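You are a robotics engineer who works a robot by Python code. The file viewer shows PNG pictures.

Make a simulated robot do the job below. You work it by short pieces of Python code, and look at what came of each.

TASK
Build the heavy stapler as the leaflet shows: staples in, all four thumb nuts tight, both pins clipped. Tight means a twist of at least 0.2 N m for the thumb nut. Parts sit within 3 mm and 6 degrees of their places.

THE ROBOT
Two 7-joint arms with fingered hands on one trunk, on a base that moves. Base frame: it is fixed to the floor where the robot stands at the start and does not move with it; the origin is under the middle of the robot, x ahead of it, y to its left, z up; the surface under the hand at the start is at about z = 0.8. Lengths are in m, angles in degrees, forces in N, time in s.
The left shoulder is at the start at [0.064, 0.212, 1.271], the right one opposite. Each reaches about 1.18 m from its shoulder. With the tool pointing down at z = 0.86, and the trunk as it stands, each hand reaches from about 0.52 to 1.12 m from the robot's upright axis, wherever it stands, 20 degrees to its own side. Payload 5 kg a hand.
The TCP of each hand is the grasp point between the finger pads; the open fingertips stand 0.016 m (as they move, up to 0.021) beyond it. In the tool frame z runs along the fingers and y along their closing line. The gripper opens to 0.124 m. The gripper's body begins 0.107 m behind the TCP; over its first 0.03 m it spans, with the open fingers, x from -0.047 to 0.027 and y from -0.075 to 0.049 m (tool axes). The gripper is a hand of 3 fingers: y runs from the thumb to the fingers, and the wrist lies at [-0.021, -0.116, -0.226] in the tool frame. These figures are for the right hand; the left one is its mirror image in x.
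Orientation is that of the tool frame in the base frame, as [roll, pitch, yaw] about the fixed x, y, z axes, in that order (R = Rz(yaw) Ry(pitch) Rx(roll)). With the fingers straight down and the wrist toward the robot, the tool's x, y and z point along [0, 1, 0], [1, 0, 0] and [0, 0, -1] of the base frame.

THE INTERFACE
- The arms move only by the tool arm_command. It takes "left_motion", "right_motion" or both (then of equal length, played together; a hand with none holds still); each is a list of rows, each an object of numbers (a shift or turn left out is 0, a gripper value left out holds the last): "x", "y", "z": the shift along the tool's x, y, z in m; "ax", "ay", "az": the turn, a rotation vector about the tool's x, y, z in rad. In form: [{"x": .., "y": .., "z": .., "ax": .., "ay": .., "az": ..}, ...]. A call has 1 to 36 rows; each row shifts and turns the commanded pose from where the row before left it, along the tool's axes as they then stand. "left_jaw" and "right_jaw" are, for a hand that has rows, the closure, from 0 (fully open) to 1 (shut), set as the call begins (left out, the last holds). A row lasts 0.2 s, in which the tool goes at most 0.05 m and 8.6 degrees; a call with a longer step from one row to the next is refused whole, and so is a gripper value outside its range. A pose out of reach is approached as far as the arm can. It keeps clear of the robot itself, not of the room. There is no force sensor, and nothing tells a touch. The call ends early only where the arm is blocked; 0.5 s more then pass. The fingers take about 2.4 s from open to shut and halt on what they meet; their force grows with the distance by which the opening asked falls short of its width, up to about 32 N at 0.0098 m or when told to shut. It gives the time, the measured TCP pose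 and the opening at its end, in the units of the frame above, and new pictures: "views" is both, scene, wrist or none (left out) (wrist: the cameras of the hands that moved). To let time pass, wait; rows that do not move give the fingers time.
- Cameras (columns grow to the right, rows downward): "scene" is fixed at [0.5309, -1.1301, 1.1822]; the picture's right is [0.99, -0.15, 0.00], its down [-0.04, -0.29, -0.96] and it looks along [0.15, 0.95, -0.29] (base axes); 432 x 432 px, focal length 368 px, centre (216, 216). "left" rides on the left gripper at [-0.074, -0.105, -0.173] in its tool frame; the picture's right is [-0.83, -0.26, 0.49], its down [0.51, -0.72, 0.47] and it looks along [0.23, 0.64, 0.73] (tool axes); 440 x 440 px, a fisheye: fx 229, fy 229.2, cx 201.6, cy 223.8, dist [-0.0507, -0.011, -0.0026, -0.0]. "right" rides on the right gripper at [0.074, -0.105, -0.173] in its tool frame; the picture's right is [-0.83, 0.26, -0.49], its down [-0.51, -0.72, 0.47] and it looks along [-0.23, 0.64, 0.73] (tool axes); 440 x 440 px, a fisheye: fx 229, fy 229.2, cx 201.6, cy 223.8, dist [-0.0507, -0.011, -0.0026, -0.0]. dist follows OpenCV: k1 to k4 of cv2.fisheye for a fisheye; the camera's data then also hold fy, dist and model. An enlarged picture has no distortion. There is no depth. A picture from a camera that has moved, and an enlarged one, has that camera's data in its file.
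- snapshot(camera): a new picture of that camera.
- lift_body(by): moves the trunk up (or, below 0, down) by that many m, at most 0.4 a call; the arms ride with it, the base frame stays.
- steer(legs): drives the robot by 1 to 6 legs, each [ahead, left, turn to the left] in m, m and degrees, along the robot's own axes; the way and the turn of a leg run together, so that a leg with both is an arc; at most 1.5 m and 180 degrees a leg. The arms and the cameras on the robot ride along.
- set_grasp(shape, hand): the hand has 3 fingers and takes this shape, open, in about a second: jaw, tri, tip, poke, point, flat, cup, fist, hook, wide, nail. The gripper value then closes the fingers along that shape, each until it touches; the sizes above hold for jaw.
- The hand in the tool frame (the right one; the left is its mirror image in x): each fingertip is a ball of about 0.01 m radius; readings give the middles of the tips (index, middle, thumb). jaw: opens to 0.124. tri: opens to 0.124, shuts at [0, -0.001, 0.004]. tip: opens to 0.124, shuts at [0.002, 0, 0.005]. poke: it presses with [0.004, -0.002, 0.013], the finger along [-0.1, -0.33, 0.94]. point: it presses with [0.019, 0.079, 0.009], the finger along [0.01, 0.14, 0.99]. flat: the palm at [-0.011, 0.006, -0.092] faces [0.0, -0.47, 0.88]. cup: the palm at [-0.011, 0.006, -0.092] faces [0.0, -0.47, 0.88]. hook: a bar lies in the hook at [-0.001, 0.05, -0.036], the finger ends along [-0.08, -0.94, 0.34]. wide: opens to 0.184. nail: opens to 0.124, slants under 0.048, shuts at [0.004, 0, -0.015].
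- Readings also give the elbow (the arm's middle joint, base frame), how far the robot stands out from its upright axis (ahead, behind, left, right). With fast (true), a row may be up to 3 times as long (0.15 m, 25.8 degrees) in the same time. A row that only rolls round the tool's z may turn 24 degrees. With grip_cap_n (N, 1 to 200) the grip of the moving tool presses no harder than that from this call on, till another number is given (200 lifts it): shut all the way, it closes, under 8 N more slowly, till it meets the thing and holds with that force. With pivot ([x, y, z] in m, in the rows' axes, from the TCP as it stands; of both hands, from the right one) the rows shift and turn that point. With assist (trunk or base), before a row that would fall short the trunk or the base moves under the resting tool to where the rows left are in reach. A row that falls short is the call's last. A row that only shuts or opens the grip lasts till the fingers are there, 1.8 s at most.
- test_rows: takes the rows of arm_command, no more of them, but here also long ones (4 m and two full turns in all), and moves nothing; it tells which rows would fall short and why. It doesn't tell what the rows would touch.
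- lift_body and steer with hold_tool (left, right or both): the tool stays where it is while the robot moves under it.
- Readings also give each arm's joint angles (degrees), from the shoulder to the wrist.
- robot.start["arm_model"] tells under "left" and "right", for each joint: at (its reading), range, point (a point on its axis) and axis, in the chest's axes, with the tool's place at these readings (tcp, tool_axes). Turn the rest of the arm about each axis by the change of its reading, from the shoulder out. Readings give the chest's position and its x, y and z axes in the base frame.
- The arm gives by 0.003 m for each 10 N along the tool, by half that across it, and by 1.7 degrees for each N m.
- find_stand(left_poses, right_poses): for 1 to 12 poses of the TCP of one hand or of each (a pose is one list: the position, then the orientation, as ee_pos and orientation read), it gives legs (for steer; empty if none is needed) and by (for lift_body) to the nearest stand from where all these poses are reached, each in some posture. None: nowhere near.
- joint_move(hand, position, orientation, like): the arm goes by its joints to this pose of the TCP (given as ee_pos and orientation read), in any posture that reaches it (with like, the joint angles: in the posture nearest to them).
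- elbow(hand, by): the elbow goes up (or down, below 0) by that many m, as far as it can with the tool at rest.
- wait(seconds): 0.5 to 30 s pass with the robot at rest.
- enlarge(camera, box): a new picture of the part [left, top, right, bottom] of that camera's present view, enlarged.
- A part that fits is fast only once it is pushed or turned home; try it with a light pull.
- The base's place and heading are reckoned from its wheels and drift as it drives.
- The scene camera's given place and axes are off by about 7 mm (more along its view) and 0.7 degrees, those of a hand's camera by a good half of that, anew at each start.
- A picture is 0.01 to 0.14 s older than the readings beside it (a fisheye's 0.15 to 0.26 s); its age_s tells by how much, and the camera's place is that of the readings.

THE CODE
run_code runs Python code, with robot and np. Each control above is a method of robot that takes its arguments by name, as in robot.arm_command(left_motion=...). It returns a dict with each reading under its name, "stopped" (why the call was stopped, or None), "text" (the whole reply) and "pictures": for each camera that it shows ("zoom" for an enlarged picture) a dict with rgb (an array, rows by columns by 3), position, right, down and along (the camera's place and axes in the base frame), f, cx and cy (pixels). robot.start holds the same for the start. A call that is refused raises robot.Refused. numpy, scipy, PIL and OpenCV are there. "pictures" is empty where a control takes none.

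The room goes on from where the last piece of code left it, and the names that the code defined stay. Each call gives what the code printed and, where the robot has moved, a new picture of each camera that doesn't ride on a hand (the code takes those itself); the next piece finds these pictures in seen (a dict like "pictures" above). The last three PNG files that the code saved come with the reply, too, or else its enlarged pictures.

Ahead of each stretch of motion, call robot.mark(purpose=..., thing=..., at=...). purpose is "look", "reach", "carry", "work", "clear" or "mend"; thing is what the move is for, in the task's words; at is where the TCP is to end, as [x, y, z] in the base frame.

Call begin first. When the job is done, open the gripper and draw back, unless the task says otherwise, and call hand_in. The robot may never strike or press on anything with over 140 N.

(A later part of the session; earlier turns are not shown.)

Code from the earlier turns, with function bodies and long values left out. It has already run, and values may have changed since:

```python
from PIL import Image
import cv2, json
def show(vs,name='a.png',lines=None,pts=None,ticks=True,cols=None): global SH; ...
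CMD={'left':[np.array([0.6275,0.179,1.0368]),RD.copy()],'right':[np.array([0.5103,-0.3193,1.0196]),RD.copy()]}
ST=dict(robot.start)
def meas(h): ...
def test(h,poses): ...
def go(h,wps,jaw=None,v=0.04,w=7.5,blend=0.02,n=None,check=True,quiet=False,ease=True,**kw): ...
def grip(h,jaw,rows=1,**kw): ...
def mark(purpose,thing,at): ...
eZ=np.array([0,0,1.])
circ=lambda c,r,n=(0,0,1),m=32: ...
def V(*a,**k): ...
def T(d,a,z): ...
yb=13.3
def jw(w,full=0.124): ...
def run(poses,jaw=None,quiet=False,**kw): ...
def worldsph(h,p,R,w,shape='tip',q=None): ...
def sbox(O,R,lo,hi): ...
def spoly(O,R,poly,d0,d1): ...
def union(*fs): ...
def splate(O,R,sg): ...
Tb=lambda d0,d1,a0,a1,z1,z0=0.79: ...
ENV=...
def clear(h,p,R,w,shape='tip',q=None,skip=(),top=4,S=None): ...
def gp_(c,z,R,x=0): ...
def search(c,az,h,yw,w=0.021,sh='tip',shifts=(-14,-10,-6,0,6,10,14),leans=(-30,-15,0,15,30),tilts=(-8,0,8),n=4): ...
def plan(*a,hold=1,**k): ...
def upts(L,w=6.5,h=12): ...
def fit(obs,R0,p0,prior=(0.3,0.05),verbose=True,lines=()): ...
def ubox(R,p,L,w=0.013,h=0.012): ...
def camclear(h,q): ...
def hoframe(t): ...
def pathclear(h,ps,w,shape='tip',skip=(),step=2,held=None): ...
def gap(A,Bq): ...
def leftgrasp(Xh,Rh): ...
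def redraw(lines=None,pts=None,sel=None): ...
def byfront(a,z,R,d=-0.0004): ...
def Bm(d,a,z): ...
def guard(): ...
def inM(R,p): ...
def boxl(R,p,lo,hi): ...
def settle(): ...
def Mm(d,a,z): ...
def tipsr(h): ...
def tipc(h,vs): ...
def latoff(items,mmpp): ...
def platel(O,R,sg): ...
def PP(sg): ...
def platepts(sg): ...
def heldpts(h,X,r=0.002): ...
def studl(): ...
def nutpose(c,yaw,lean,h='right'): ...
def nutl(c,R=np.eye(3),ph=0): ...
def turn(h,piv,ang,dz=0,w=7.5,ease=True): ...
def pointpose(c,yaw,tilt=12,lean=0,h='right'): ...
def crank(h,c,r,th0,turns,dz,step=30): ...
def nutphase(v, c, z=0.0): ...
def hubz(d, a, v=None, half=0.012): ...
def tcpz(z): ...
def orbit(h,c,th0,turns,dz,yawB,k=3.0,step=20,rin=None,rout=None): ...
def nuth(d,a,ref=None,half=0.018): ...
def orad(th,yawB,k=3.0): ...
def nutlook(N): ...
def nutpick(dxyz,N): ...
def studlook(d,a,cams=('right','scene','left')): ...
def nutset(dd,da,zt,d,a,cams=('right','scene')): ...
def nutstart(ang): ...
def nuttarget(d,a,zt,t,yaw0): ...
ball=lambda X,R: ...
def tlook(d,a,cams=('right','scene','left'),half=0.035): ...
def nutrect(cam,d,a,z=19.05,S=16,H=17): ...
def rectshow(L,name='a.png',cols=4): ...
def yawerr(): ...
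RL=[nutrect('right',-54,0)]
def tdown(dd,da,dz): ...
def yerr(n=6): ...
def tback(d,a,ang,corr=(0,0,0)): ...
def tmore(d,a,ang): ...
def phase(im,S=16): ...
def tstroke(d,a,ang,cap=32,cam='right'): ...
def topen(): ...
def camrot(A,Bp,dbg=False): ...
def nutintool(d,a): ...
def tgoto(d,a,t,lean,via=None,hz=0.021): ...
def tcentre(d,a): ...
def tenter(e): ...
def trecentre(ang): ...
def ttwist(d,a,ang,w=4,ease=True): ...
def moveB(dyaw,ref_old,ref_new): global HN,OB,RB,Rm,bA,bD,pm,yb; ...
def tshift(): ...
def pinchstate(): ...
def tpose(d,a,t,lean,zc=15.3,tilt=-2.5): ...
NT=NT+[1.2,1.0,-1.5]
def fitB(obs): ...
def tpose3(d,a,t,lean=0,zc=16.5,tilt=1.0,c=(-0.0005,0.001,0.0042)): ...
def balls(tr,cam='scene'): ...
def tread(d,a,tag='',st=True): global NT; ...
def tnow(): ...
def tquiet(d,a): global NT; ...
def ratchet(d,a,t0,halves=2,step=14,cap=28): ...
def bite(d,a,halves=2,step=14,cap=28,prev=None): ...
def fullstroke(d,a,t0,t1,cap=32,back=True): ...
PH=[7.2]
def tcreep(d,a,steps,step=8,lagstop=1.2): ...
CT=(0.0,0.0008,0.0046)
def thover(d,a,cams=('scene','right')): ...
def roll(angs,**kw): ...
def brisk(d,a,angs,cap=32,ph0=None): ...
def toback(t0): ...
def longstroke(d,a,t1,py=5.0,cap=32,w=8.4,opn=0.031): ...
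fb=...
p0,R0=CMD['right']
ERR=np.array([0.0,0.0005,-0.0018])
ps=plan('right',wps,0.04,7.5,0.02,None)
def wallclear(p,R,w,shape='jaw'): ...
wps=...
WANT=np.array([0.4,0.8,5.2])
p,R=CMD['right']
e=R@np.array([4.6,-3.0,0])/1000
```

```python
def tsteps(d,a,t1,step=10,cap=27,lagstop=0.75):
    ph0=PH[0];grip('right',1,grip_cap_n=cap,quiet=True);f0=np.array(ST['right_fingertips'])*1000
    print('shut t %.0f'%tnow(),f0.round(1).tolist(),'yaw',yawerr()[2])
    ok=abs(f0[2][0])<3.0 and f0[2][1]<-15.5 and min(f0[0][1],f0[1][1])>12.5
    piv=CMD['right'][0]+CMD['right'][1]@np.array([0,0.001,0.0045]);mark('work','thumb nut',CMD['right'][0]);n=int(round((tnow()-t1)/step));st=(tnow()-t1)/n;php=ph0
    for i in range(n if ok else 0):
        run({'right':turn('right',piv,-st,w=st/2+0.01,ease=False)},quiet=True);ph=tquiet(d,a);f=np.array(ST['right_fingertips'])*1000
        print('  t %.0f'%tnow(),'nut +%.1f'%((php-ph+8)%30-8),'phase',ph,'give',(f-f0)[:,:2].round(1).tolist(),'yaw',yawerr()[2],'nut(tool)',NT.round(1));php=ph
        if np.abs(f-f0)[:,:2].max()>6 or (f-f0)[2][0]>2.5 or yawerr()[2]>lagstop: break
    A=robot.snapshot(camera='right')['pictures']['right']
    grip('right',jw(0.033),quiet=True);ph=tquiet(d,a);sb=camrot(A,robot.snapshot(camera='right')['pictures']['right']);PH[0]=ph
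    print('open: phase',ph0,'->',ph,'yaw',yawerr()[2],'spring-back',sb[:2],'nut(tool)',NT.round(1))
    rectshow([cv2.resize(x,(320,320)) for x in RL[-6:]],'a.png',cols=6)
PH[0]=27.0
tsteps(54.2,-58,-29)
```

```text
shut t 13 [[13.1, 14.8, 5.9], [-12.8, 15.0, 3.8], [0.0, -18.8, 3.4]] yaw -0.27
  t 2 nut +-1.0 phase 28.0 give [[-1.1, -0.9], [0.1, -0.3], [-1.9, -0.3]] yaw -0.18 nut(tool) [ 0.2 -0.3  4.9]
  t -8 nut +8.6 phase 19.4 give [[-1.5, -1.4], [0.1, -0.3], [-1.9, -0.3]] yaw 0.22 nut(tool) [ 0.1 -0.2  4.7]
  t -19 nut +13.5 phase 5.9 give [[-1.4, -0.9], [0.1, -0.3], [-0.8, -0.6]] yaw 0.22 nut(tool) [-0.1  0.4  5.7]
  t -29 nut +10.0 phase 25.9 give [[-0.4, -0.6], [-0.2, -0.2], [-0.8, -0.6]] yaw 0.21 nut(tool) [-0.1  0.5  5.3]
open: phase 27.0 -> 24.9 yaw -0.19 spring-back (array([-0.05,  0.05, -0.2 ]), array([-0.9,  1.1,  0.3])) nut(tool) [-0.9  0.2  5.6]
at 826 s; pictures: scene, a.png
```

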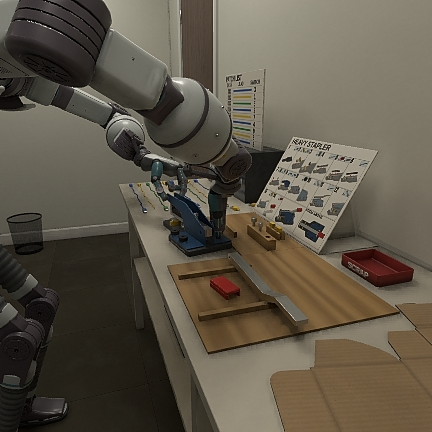

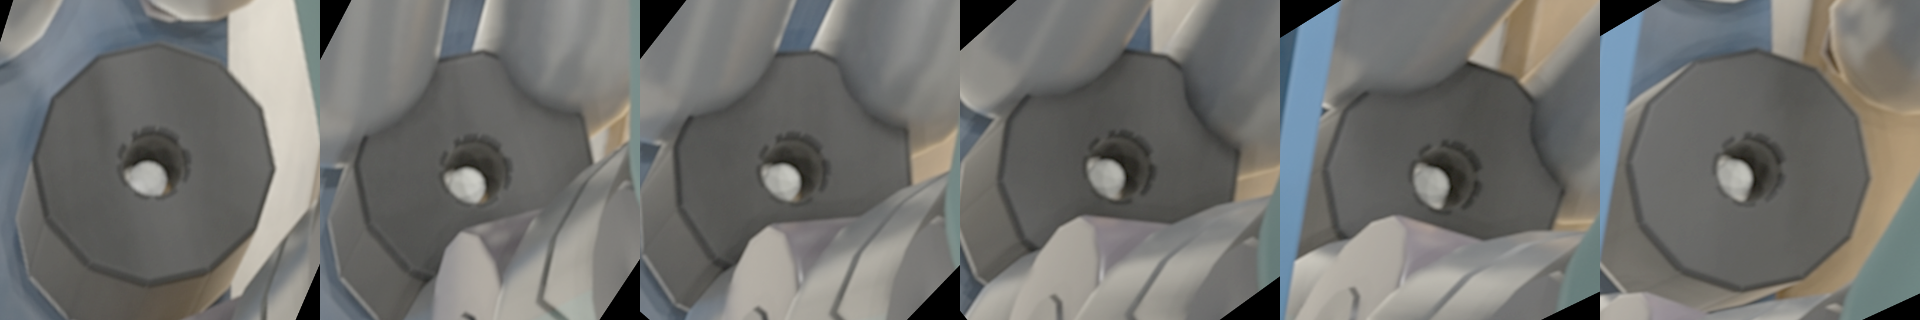

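```python
toback(13)
tsteps(54.2,-58,-29,step=14)
```

```text
shut t 13 [[13.0, 15.7, 5.0], [-12.9, 15.8, 3.7], [-0.4, -17.7, 2.6]] yaw -0.28
  t -1 nut +1.9 phase 23.0 give [[0.5, -1.5], [1.5, 1.3], [-2.7, -0.6]] yaw 0.11 nut(tool) [-0.5  1.4  4.8]
  t -15 nut +15.4 phase 7.6 give [[0.5, -1.5], [1.5, 1.3], [-0.9, 0.1]] yaw 0.52 nut(tool) [0.  1.2 4.3]
  t -29 nut +16.1 phase 21.5 give [[0.5, -1.5], [0.8, 0.4], [-0.9, -0.5]] yaw 0.11 nut(tool) [0.7 0.6 3.6]
open: phase 24.9 -> 21.0 yaw -0.19 spring-back (array([ 0.01, -0.05, -0.35]), array([0.4, 1.3, 1. ])) nut(tool) [ 1.4 -0.1  4.9]
at 836 s; pictures: scene, a.png
```

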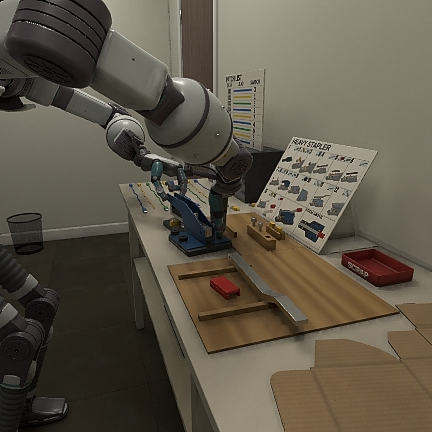

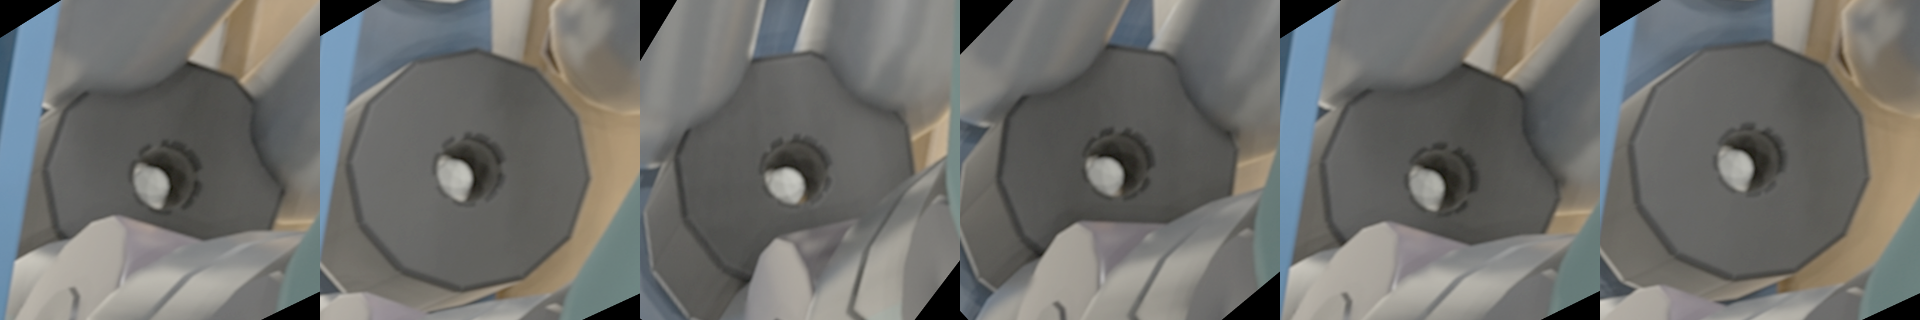

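```python
toback(12)
tsteps(54.2,-58,-29,step=14)
```

```text
shut t 12 [[12.0, 16.7, 5.0], [-13.1, 17.1, 5.0], [-0.1, -19.8, 3.0]] yaw -0.08
  t -2 nut +-2.1 phase 23.1 give [[0.7, -1.4], [0.2, 1.1], [-2.8, 1.4]] yaw -0.02 nut(tool) [-0.4  0.7  3.5]
  t -15 nut +2.4 phase 20.7 give [[-0.4, -3.0], [1.3, 0.7], [-3.0, 1.8]] yaw 0.04 nut(tool) [-1.1  1.6  4.8]
  t -29 nut +4.5 phase 16.2 give [[-0.6, -4.0], [1.3, 0.1], [-2.1, 1.4]] yaw 0.52 nut(tool) [-0.9  0.6  3.4]
open: phase 21.0 -> 17.7 yaw 0.12 spring-back (array([ 0.03, -0.03, -0.44]), array([0.5, 1.3, 0.8])) nut(tool) [-0.1  0.4  4.9]
at 846 s; pictures: scene, a.png
```

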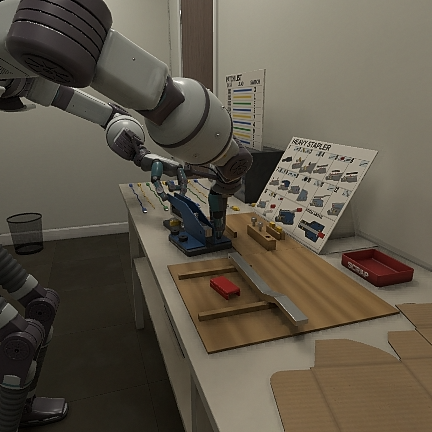

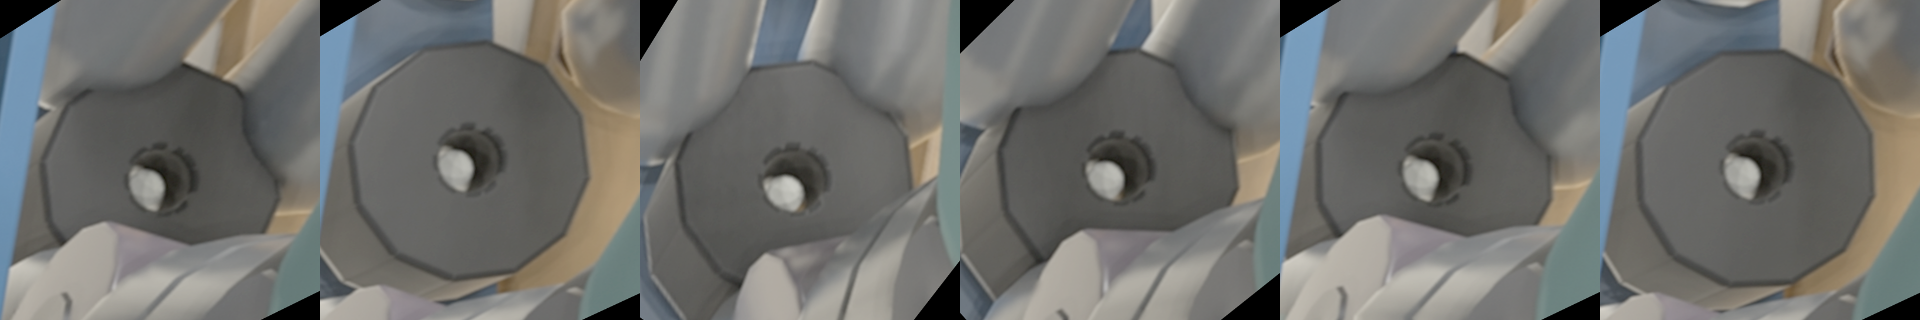

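```python
toback(14);tquiet(54.2,-58);print(NT.round(1))
if np.abs(NT-WANT)[:2].max()>1.0:
    p,R=CMD['right'];e=R@((NT-WANT)*[1,1,0])/1000;go('right',[(p+e,None,0.005)],blend=0,quiet=True)
def smooth(d,a,t1,cap=32,w=8.4):
    ph0=PH[0];grip('right',1,grip_cap_n=cap,quiet=True);f0=np.array(ST['right_fingertips'])*1000;t0=tnow()
    print('shut t %.0f'%t0,f0.round(1).tolist())
    if abs(f0[2][0])<3.0 and f0[2][1]<-15.5 and min(f0[0][1],f0[1][1])>12.5:
        mark('work','thumb nut',CMD['right'][0]);piv=CMD['right'][0]+CMD['right'][1]@np.array([0,0.0005,0.0045])
        run({'right':turn('right',piv,t1-t0,w=w,ease=False)},quiet=True)
    else: print('bad grip')
    php=tquiet(d,a);nt=NT.copy();f=np.array(ST['right_fingertips'])*1000;y1=yawerr();A=robot.snapshot(camera='right')['pictures']['right']
    grip('right',jw(0.033),quiet=True);ph=tquiet(d,a);sb=camrot(A,robot.snapshot(camera='right')['pictures']['right']);PH[0]=ph
    print('hand %.0f'%(t0-t1),'| phases',ph0,php,ph,'| give',(f-f0).round(1).tolist(),'| yaw',y1,yawerr(),'spring-back',sb[:2],'| nut(tool)',nt.round(1),NT.round(1))
    rectshow([cv2.resize(x,(400,400)) for x in RL[-3:]],'a.png',cols=4)
smooth(54.2,-58,-28)
```

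```text
[-1.   1.7  6.6]
shut t 14 [[12.2, 14.8, 4.4], [-12.0, 15.1, 4.7], [0.0, -18.2, 3.1]]
hand 42 | phases 17.7 12.2 14.3 | give [[1.9, -0.7, 1.0], [-0.8, -1.3, -0.5], [-5.4, 1.4, -1.2]] | yaw [ 0.3  -0.04  0.31] [ 0.2  -0.03 -0.09] spring-back (array([-0.03,  0.04, -0.33]), array([-0.7,  1.8,  1.1])) | nut(tool) [1.4 0.5 4.5] [0.7 0.4 6.5]
at 855 s; pictures: scene, a.png
```

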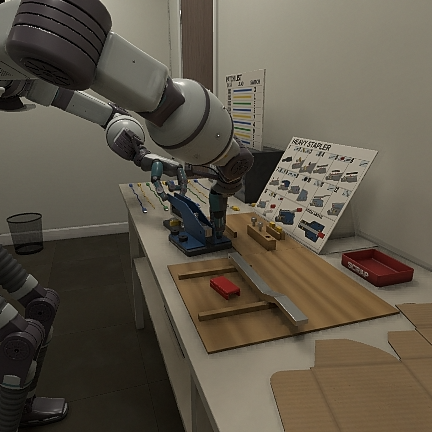

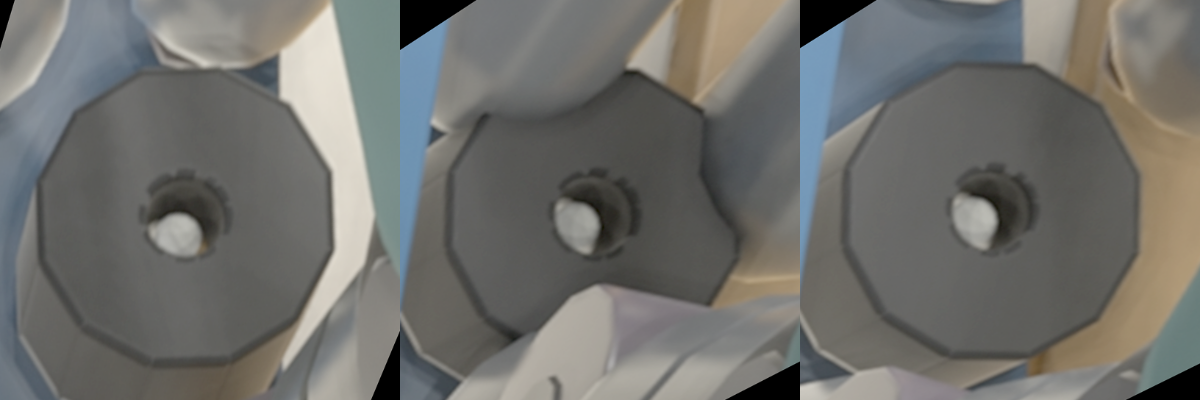

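```python
def tgoto3(d,a,t,lean,via=[],err=None,hz=0.021):
    p0,R0=CMD['right']
    p,R=tpose3(d,a,t,lean,zc=16.2,tilt=-0.5,c=CT);p=p-err
    mark('reach','thumb nut',p)
    ps=plan('right',[(p0+hz*eZ,None,0.015)]+via+[(p+hz*eZ,R,0.03),(p+0.005*eZ,R,0.008)],0.04,7.5,0.008 if not via else 0.018,None)
    pathclear('right',ps,0.034,shape='jaw',step=1);assert test('right',ps);run({'right':ps},quiet=True)
print(meas('right')[0]-CMD['right'][0],CMD['right'][0][2]-tpose3(54.2,-58,-28,-1.5,zc=16.2,tilt=-0.5,c=CT)[0][2])
tgoto3(54.2,0,13,-2,err=np.array([0.0025,0.0045,-0.0005]))
thover(54.2,0)
```

```text
[ 0.0022  0.0028 -0.0004] 0.0008112835497221527
right 11 rows; ik err 0.0 end q [ 92.  41. -82.  88. 111. -78. -82.] cam 13 [('nutD', (1.1, 0)), ('plateB', (3.1, 0)), ('nutC', (3.8, 9)), ('mag', (7.6, 0))]
open t 13 phase 9.9 -135 tips [[11.8, 25.8, 4.9], [-12.1, 26.3, 5.0], [0.0, -26.8, 4.2]] rot [ 0.11 -0.17  0.03] shift(tool) [-4.9  3.  -0.4] nut(tool) [ 0.6 -0.8 11. ]
right leaf pts 15 true-cmd mm [2.1 6.1 0.7] deg [ 0.1  -0.06  0.05]
[array([37.3, 23.3, 22.8]), array([60.4, 29.2, 21.9]), array([ 60.7, -25.3,  22.6])] [array([37.3, 22.4, 22.2]), array([60.4, 28.2, 21.4]), array([ 60.6, -26.2,  22.1])]
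at 858 s; pictures: scene, a.png
```

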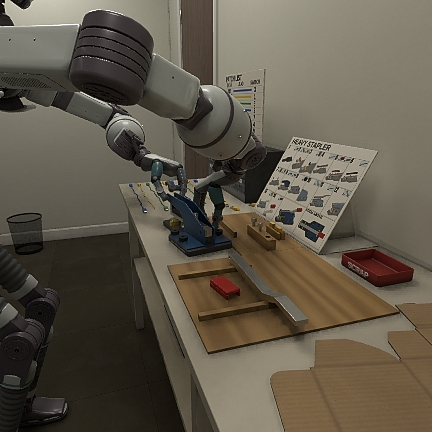

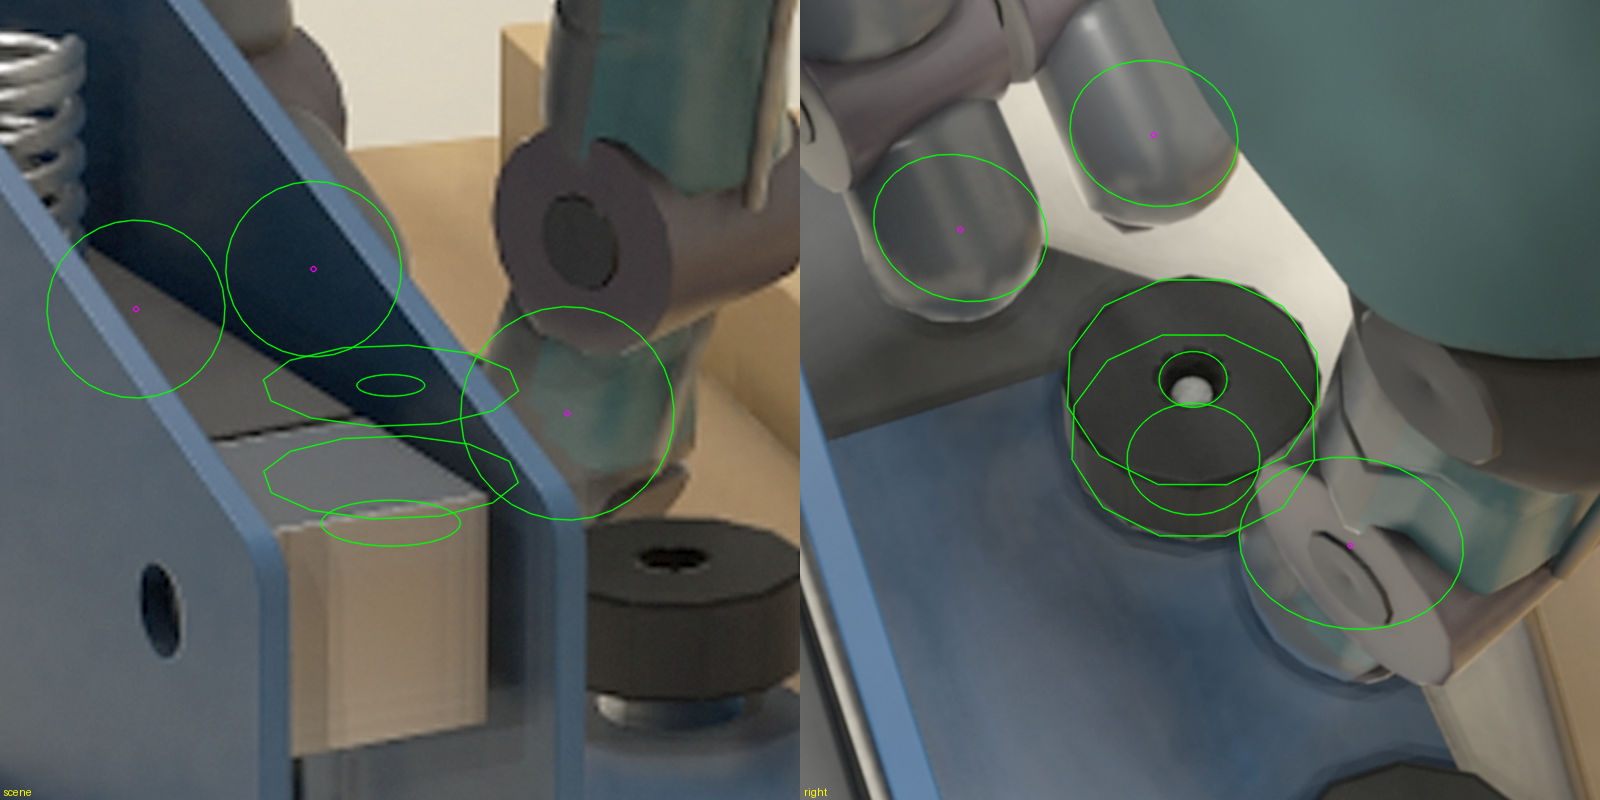

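```python
p,R=CMD['right'];go('right',[(p+R@np.array([0.0002,-0.0014,0])-0.0053*eZ,None,0.004)],blend=0,quiet=True)
PH[0]=9.9
tsteps(54.2,0,-25,step=19,cap=28)
```

```text
shut t 13 [[11.8, 14.4, 4.7], [-12.0, 17.1, 5.0], [0.0, -21.7, 2.9]] yaw -0.07
  t -6 nut +0.9 phase 9.0 give [[0.9, -1.8], [-0.7, -1.5], [-4.5, 3.5]] yaw 0.01 nut(tool) [-0.9  0.6  4.3]
  t -25 nut +1.4 phase 7.6 give [[0.7, -0.6], [-0.4, -1.0], [-2.4, 3.9]] yaw 0.01 nut(tool) [-0.3  1.   3.9]
open: phase 9.9 -> 15.1 yaw -0.29 spring-back (array([-0.06, -0.06, -0.15]), array([0.9, 0.3, 0.2])) nut(tool) [1.  0.6 4.2]
at 865 s; pictures: scene, a.png
```

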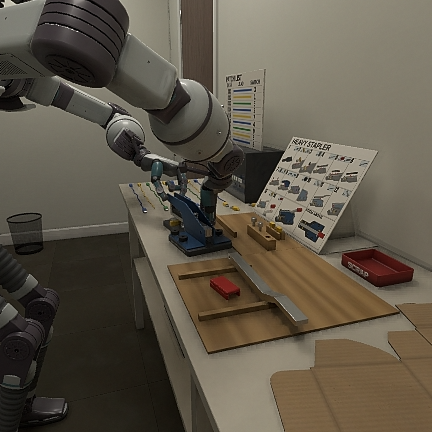

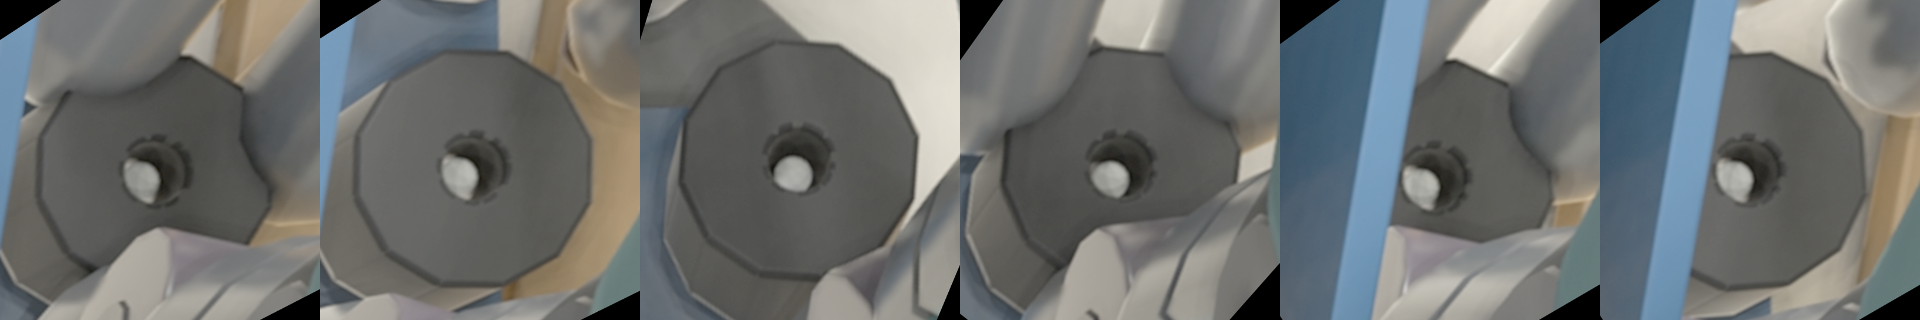

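```python
NT=WANT.copy();toback(13);PH[0]=tquiet(54.2,0);print(PH,NT.round(1))
rectshow([cv2.resize(x,(400,400)) for x in RL[-3:]],'a.png',cols=4)
```

```text
[np.float64(19.4)] [1.4 0.1 5.1]
at 867 s; pictures: scene, a.png
```

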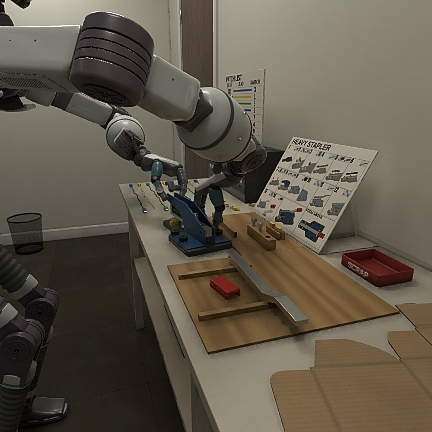

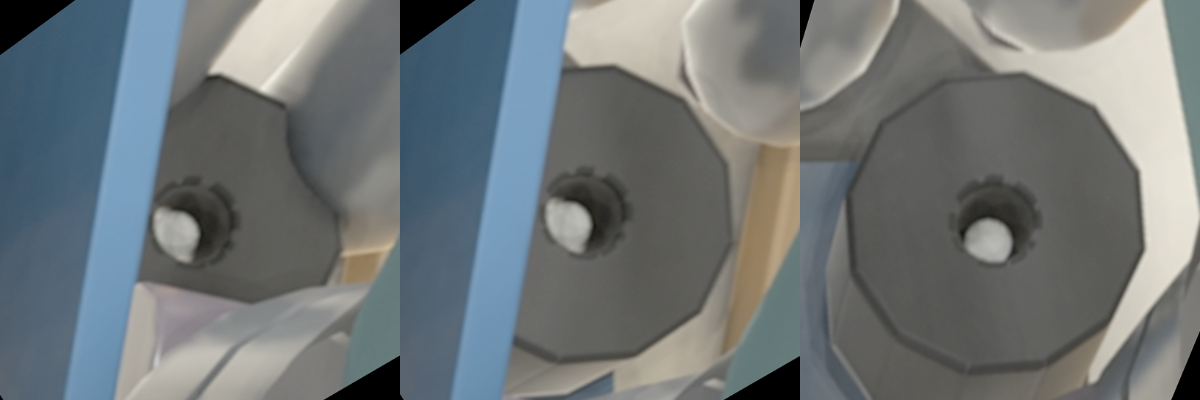

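```python
def cycle(d,a,t0,t1,step=19,cap=28,back=True):
    ph0=PH[0];p,R=CMD['right'];e=R@(np.clip(NT-WANT,-2,2)*[0.7,0.7,0.3])/1000
    run({'right':[(p+e,R)]},quiet=True) if np.abs(NT-WANT)[:2].max()>1.2 else None
    grip('right',1,grip_cap_n=cap,quiet=True);f0=np.array(ST['right_fingertips'])*1000
    print('shut t %.0f'%tnow(),'rel %.0f'%((tnow()-ph0)%30),f0.round(1).tolist())
    ok=abs(f0[2][0])<3.0 and f0[2][1]<-15.5 and min(f0[0][1],f0[1][1])>12.5
    piv=CMD['right'][0]+CMD['right'][1]@np.array([0,0.001,0.0045]);mark('work','thumb nut',CMD['right'][0]);n=int(round((tnow()-t1)/step));st=(tnow()-t1)/n
    for i in range(n if ok else 0):
        run({'right':turn('right',piv,-st,w=5.1,ease=False)},quiet=True);ph=tquiet(d,a);f=np.array(ST['right_fingertips'])*1000
        print('  t %.0f'%tnow(),'phase',ph,'give',(f-f0)[:,:2].round(1).tolist(),'yaw',yawerr()[2],'nut(tool)',NT.round(1))
        if np.abs(f-f0)[:,:2].max()>6 or (f-f0)[2][0]>2.5: break
    A=robot.snapshot(camera='right')['pictures']['right']
    grip('right',jw(0.033),quiet=True);ph=tquiet(d,a);sb=camrot(A,robot.snapshot(camera='right')['pictures']['right'])
    print('  open: phase',ph,'spring-back',sb[:2]);PH[0]=ph
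    rectshow([cv2.resize(x,(320,320)) for x in RL[-5:]],'a.png',cols=6)
def back(d,a,t0):
    global NT
    NT=WANT.copy();toback(t0);PH[0]=tquiet(d,a);print('back: phase',PH[0],NT.round(1))
cycle(54.2,0,13,-25)
back(54.2,0,13)
rectshow([cv2.resize(x,(320,320)) for x in RL[-5:]],'a.png',cols=6)
```

```text
shut t 13 rel 24 [[12.2, 16.6, 5.2], [-12.9, 15.1, 4.0], [-1.1, -19.1, 3.6]]
  t -6 phase 12.9 give [[-0.1, -0.5], [-0.4, -0.4], [-2.8, 1.9]] yaw 0.3 nut(tool) [1.2 1.4 4.9]
  t -25 phase 1.4 give [[-0.1, -0.5], [-0.4, -0.4], [-2.0, 1.2]] yaw 0.52 nut(tool) [1.  1.4 4.2]
  open: phase 4.8 spring-back (array([-0.01,  0.  , -0.6 ]), array([-2.8,  1.9,  0.4]))
back: phase 5.0 [-0.6  0.4  5.6]
at 877 s; pictures: scene, a.png
```

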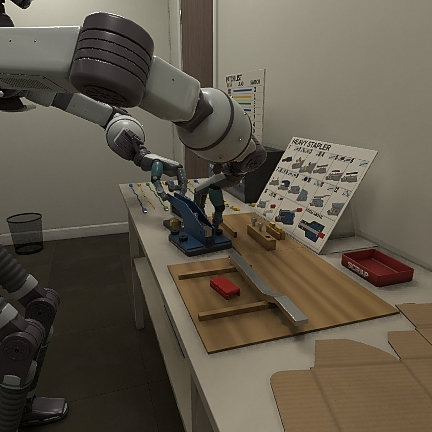

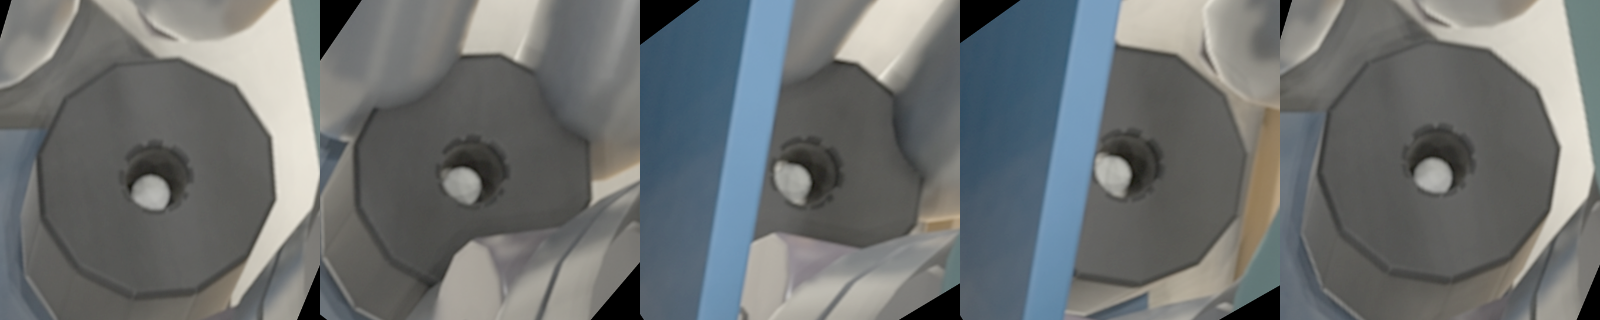

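```python
cycle(54.2,0,13,-20,step=11,cap=30)
```

```text
shut t 13 rel 8 [[11.6, 13.9, 5.1], [-13.3, 16.3, 3.1], [0.3, -19.4, 3.1]]
  t 2 phase 4.4 give [[2.1, -1.4], [0.5, -1.1], [-3.5, 0.0]] yaw 0.31 nut(tool) [-1.3  0.6  4.7]
  t -9 phase 24.0 give [[-0.1, -1.0], [-0.4, 0.2], [-3.4, 0.6]] yaw 0.51 nut(tool) [-1.6  1.   4.9]
  t -20 phase 12.6 give [[1.4, -1.0], [0.8, -0.6], [-2.3, 0.2]] yaw 0.31 nut(tool) [-2.   2.1  4.1]
  open: phase 14.6 spring-back (array([ 0.01, -0.06, -0.42]), array([0.1, 1.6, 0.4]))
at 885 s; pictures: scene, a.png
```

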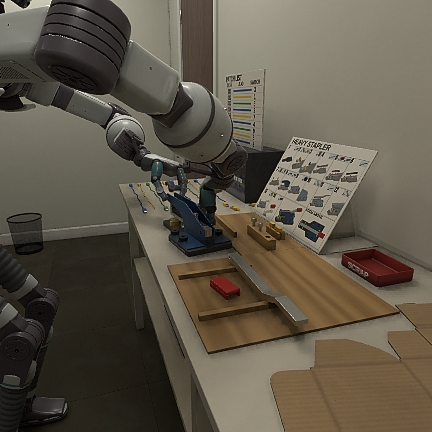

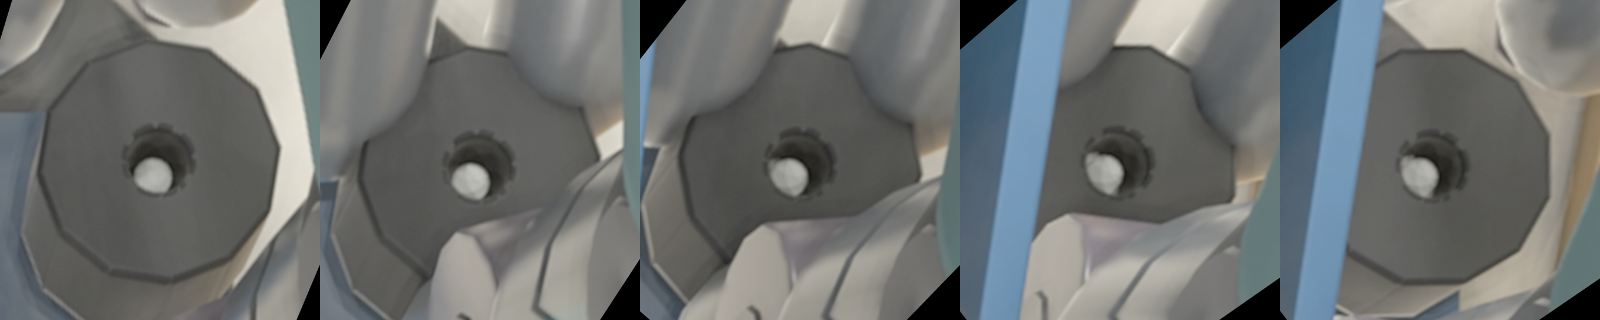

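```python
WANT=np.array([-0.4,0.6,5.2])
back(54.2,0,15)
cycle(54.2,0,15,-21,step=12,cap=30)
```

```text
back: phase 15.4 [-0.1 -0.3  5.1]
shut t 15 rel 30 [[12.0, 15.0, 3.8], [-12.3, 16.2, 4.0], [-0.2, -21.5, 3.1]]
  t 3 phase 15.8 give [[1.5, -1.8], [0.3, 1.0], [-0.8, 1.6]] yaw -0.3 nut(tool) [-0.5  0.   4.8]
  t -9 phase 20.0 give [[0.4, -1.8], [0.3, 1.0], [-2.5, 2.5]] yaw 0.2 nut(tool) [-0.1 -0.4  2.7]
  t -21 phase 13.6 give [[1.3, -3.0], [-0.2, 0.0], [-1.6, 4.0]] yaw 0.41 nut(tool) [-2.2  1.4  4.5]
  open: phase 9.4 spring-back (array([-0.04, -0.13, -0.54]), array([-0.4,  1. ,  0.6]))
at 895 s; pictures: scene, a.png
```

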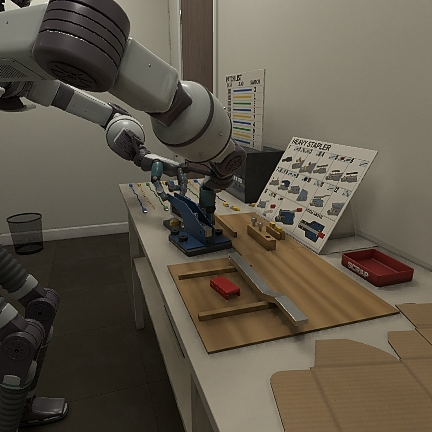

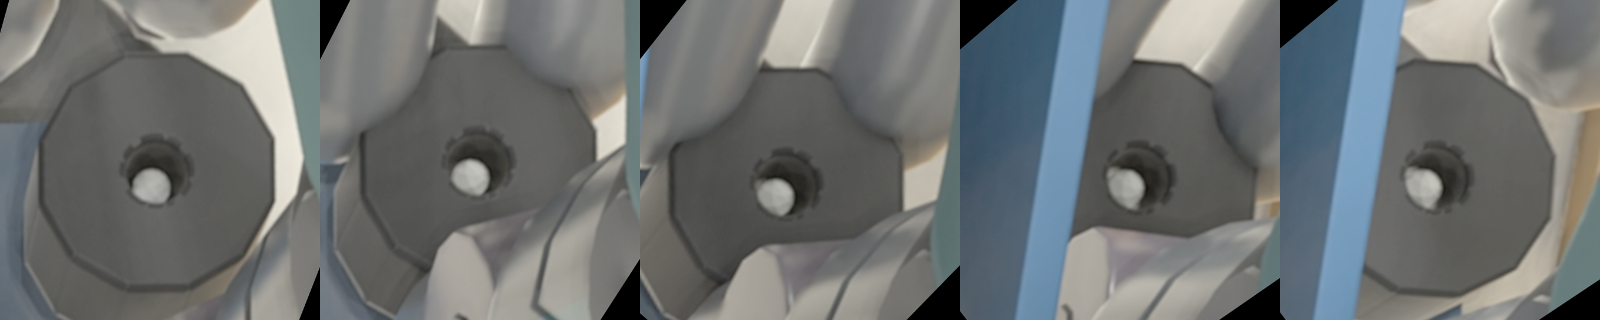

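```python
WANT=np.array([0.2,0.7,5.2])
tgoto3(-54,-58,22,1.0,via=[tpose3(60,-10,-8,-1,zc=112,c=CT),tpose3(-58,-58,10,1,zc=108,c=CT)],err=np.array([0.0022,0.0055,-0.0008]))
thover(-54,-58)
```

```text
right 14 rows; ik err 0.0 end q [ 92.  55. -84. 101. 113. -79. -93.] cam 19 [('nutC', (0.9, 0)), ('nutA', (3.5, 12)), ('plateB', (5.0, 0)), ('nutD', (6.8, 0))]
open t 22 phase 17.1 -138 tips [[11.7, 26.1, 4.5], [-12.2, 25.5, 5.1], [0.2, -27.3, 4.5]] rot [-0.06  0.22 -0.47] shift(tool) [-4.8  2.9  1.7] nut(tool) [-0.3 -0.2 10.1]
right leaf pts 17 true-cmd mm [ 1.1  5.8 -0.5] deg [ 0.14  0.43 -0.3 ]
[array([-75.2, -38.1,  21.9]), array([-52.8, -29.8,  21.6]), array([-44.8, -83.5,  21.2])] [array([-74.8, -38.7,  20.7]), array([-52.3, -30.4,  20.4]), array([-44.5, -84.1,  20.3])]
at 898 s; pictures: scene, a.png
```

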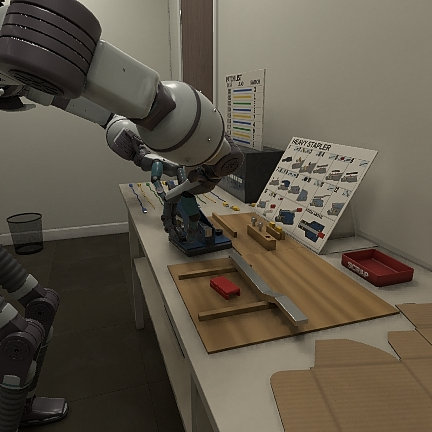

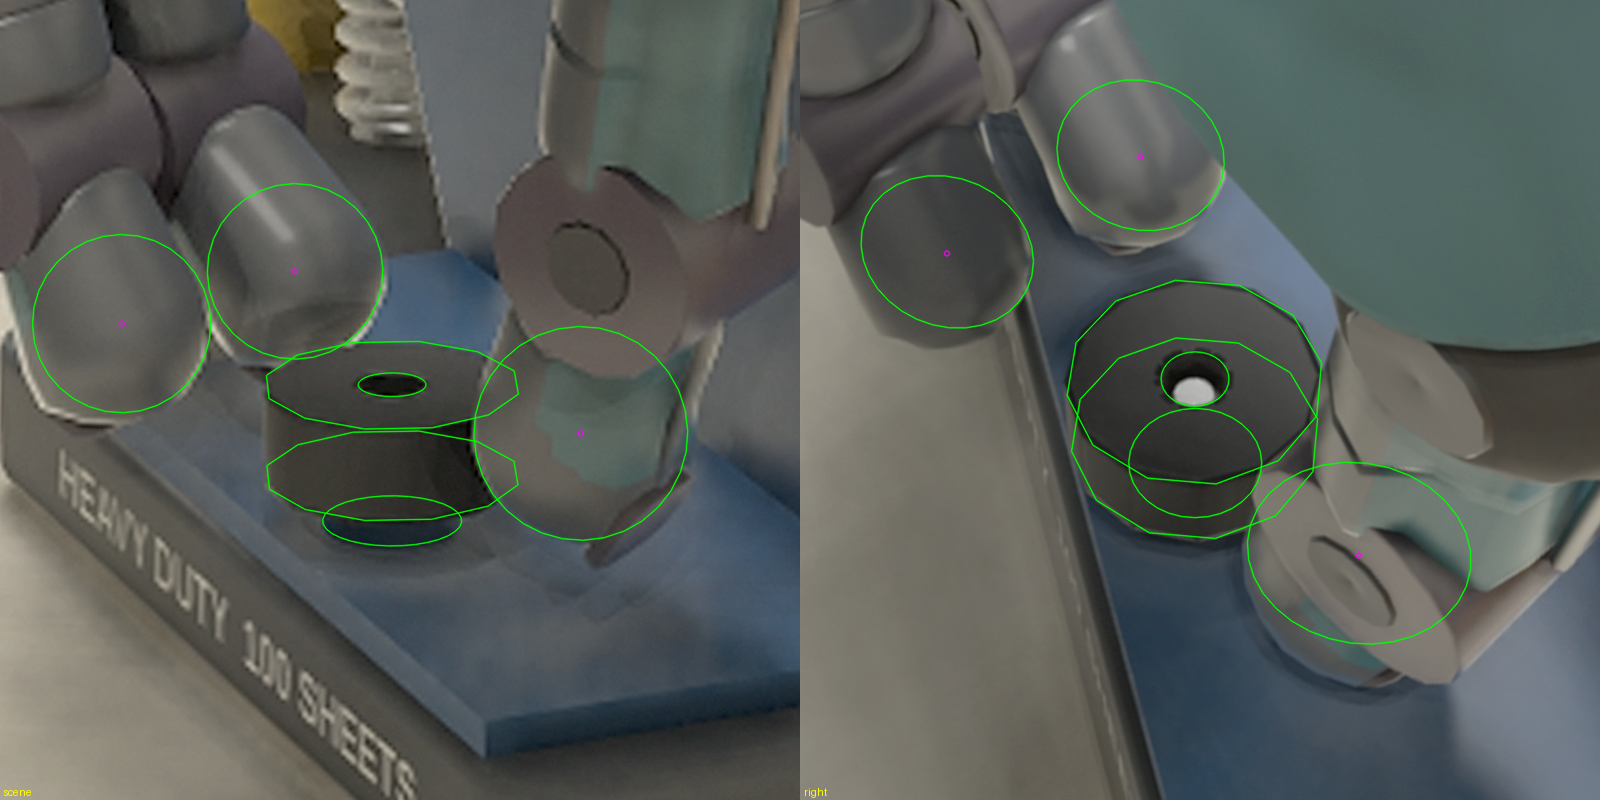

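```python
p,R=CMD['right'];go('right',[(p+R@np.array([-0.0002,-0.0009,0])-0.0043*eZ,None,0.004)],blend=0,quiet=True)
PH[0]=17.1;NT=WANT.copy()
cycle(-54,-58,22,-11,step=11,cap=29)
```

```text
shut t 22 rel 5 [[11.7, 15.8, 5.0], [-12.0, 16.1, 3.8], [-0.1, -18.3, 3.3]]
  t 11 phase 3.1 give [[1.1, -3.9], [-0.4, -3.4], [-2.5, 3.7]] yaw -0.47 nut(tool) [0.6 1.6 4.3]
  t 0 phase 20.0 give [[1.9, -4.6], [-1.2, -2.8], [-3.6, 4.8]] yaw 0.14 nut(tool) [-0.2  1.7  4.4]
  t -11 phase 9.2 give [[0.1, -3.8], [-1.7, -3.8], [-1.5, 4.5]] yaw 0.04 nut(tool) [-0.1  3.3  6. ]
  open: phase 3.9 spring-back (array([ 0.06, -0.07, -0.36]), array([-0.9,  1.7,  0.9]))
at 907 s; pictures: scene, a.png
```

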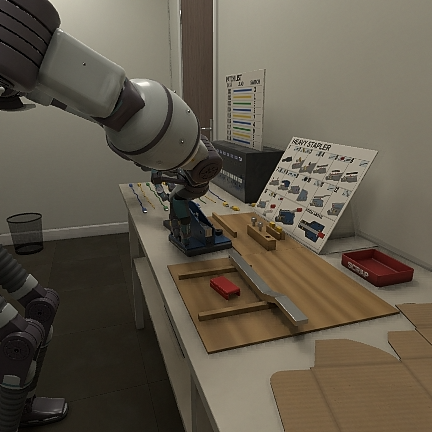

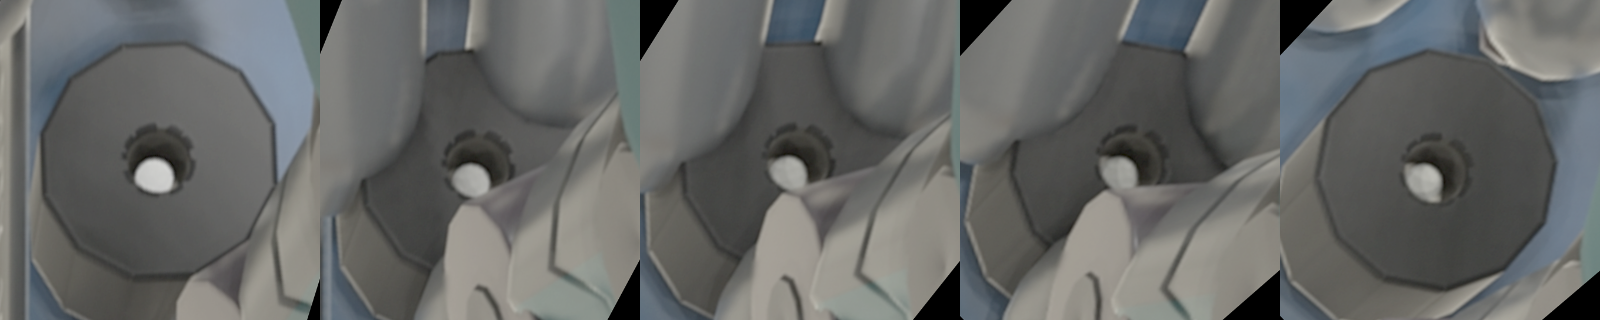

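```python
toback(26);PH[0]=tquiet(-54,-58);print(PH,NT.round(1))
cycle(-54,-58,26,-12,step=12.7,cap=29)
```

```text
[np.float64(3.3)] [ 0.  -1.1  4.6]
shut t 26 rel 23 [[13.0, 15.3, 4.2], [-13.5, 18.5, 3.7], [-0.3, -17.0, 3.8]]
  t 13 phase 5.8 give [[-0.4, -1.6], [0.2, 0.5], [-1.9, 0.1]] yaw 0.11 nut(tool) [-2.2  2.1  4.4]
  t 1 phase 26.7 give [[-1.2, -2.3], [-0.8, 1.4], [-1.4, 0.0]] yaw 0.48 nut(tool) [-3.4  1.3  4.2]
  t -12 phase 20.3 give [[-1.2, -2.3], [-0.1, 1.6], [-2.0, 0.0]] yaw 0.24 nut(tool) [-3.3  2.2  5.4]
  open: phase 24.6 spring-back (array([ 0.03,  0.02, -0.54]), array([2.7, 0.3, 0.1]))
at 919 s; pictures: scene, a.png
```

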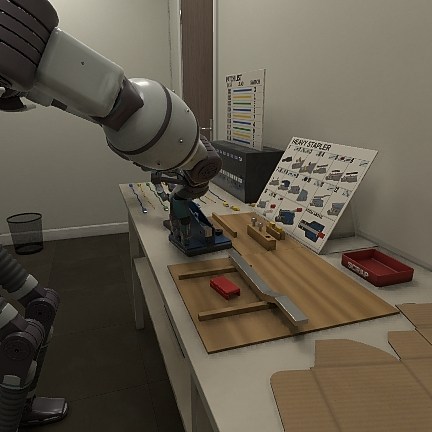

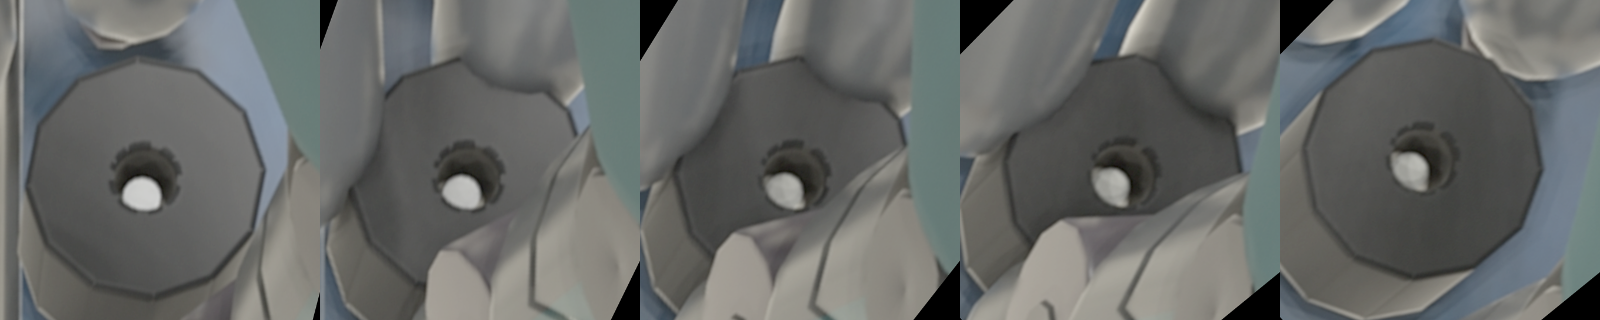

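```python
P1=T(0.7392,-0.2894,0.8615);P2=T(0.7392,-0.3346,0.8615)
def pinl(top,n=-eZ,L=0.05): return [circ(top,0.008,n),circ(top+0.012*n,0.008,n),circ(top+0.025*n,0.004,n)]
C1=T(0.8005,-0.2873,0.8395);C2=T(0.8009,-0.3311,0.8393)
show([V('scene',(P1+P2)/2-0.015*eZ,0.04,800),V('scene',(C1+C2)/2-0.012*eZ,0.035,800)],'a.png',lines=pinl(P1)+pinl(P2),pts=np.array([C1,C2]))
Image.open('leaf2.png').save('b.png')
```

```text
at 919 s; pictures: a.png, b.png
```

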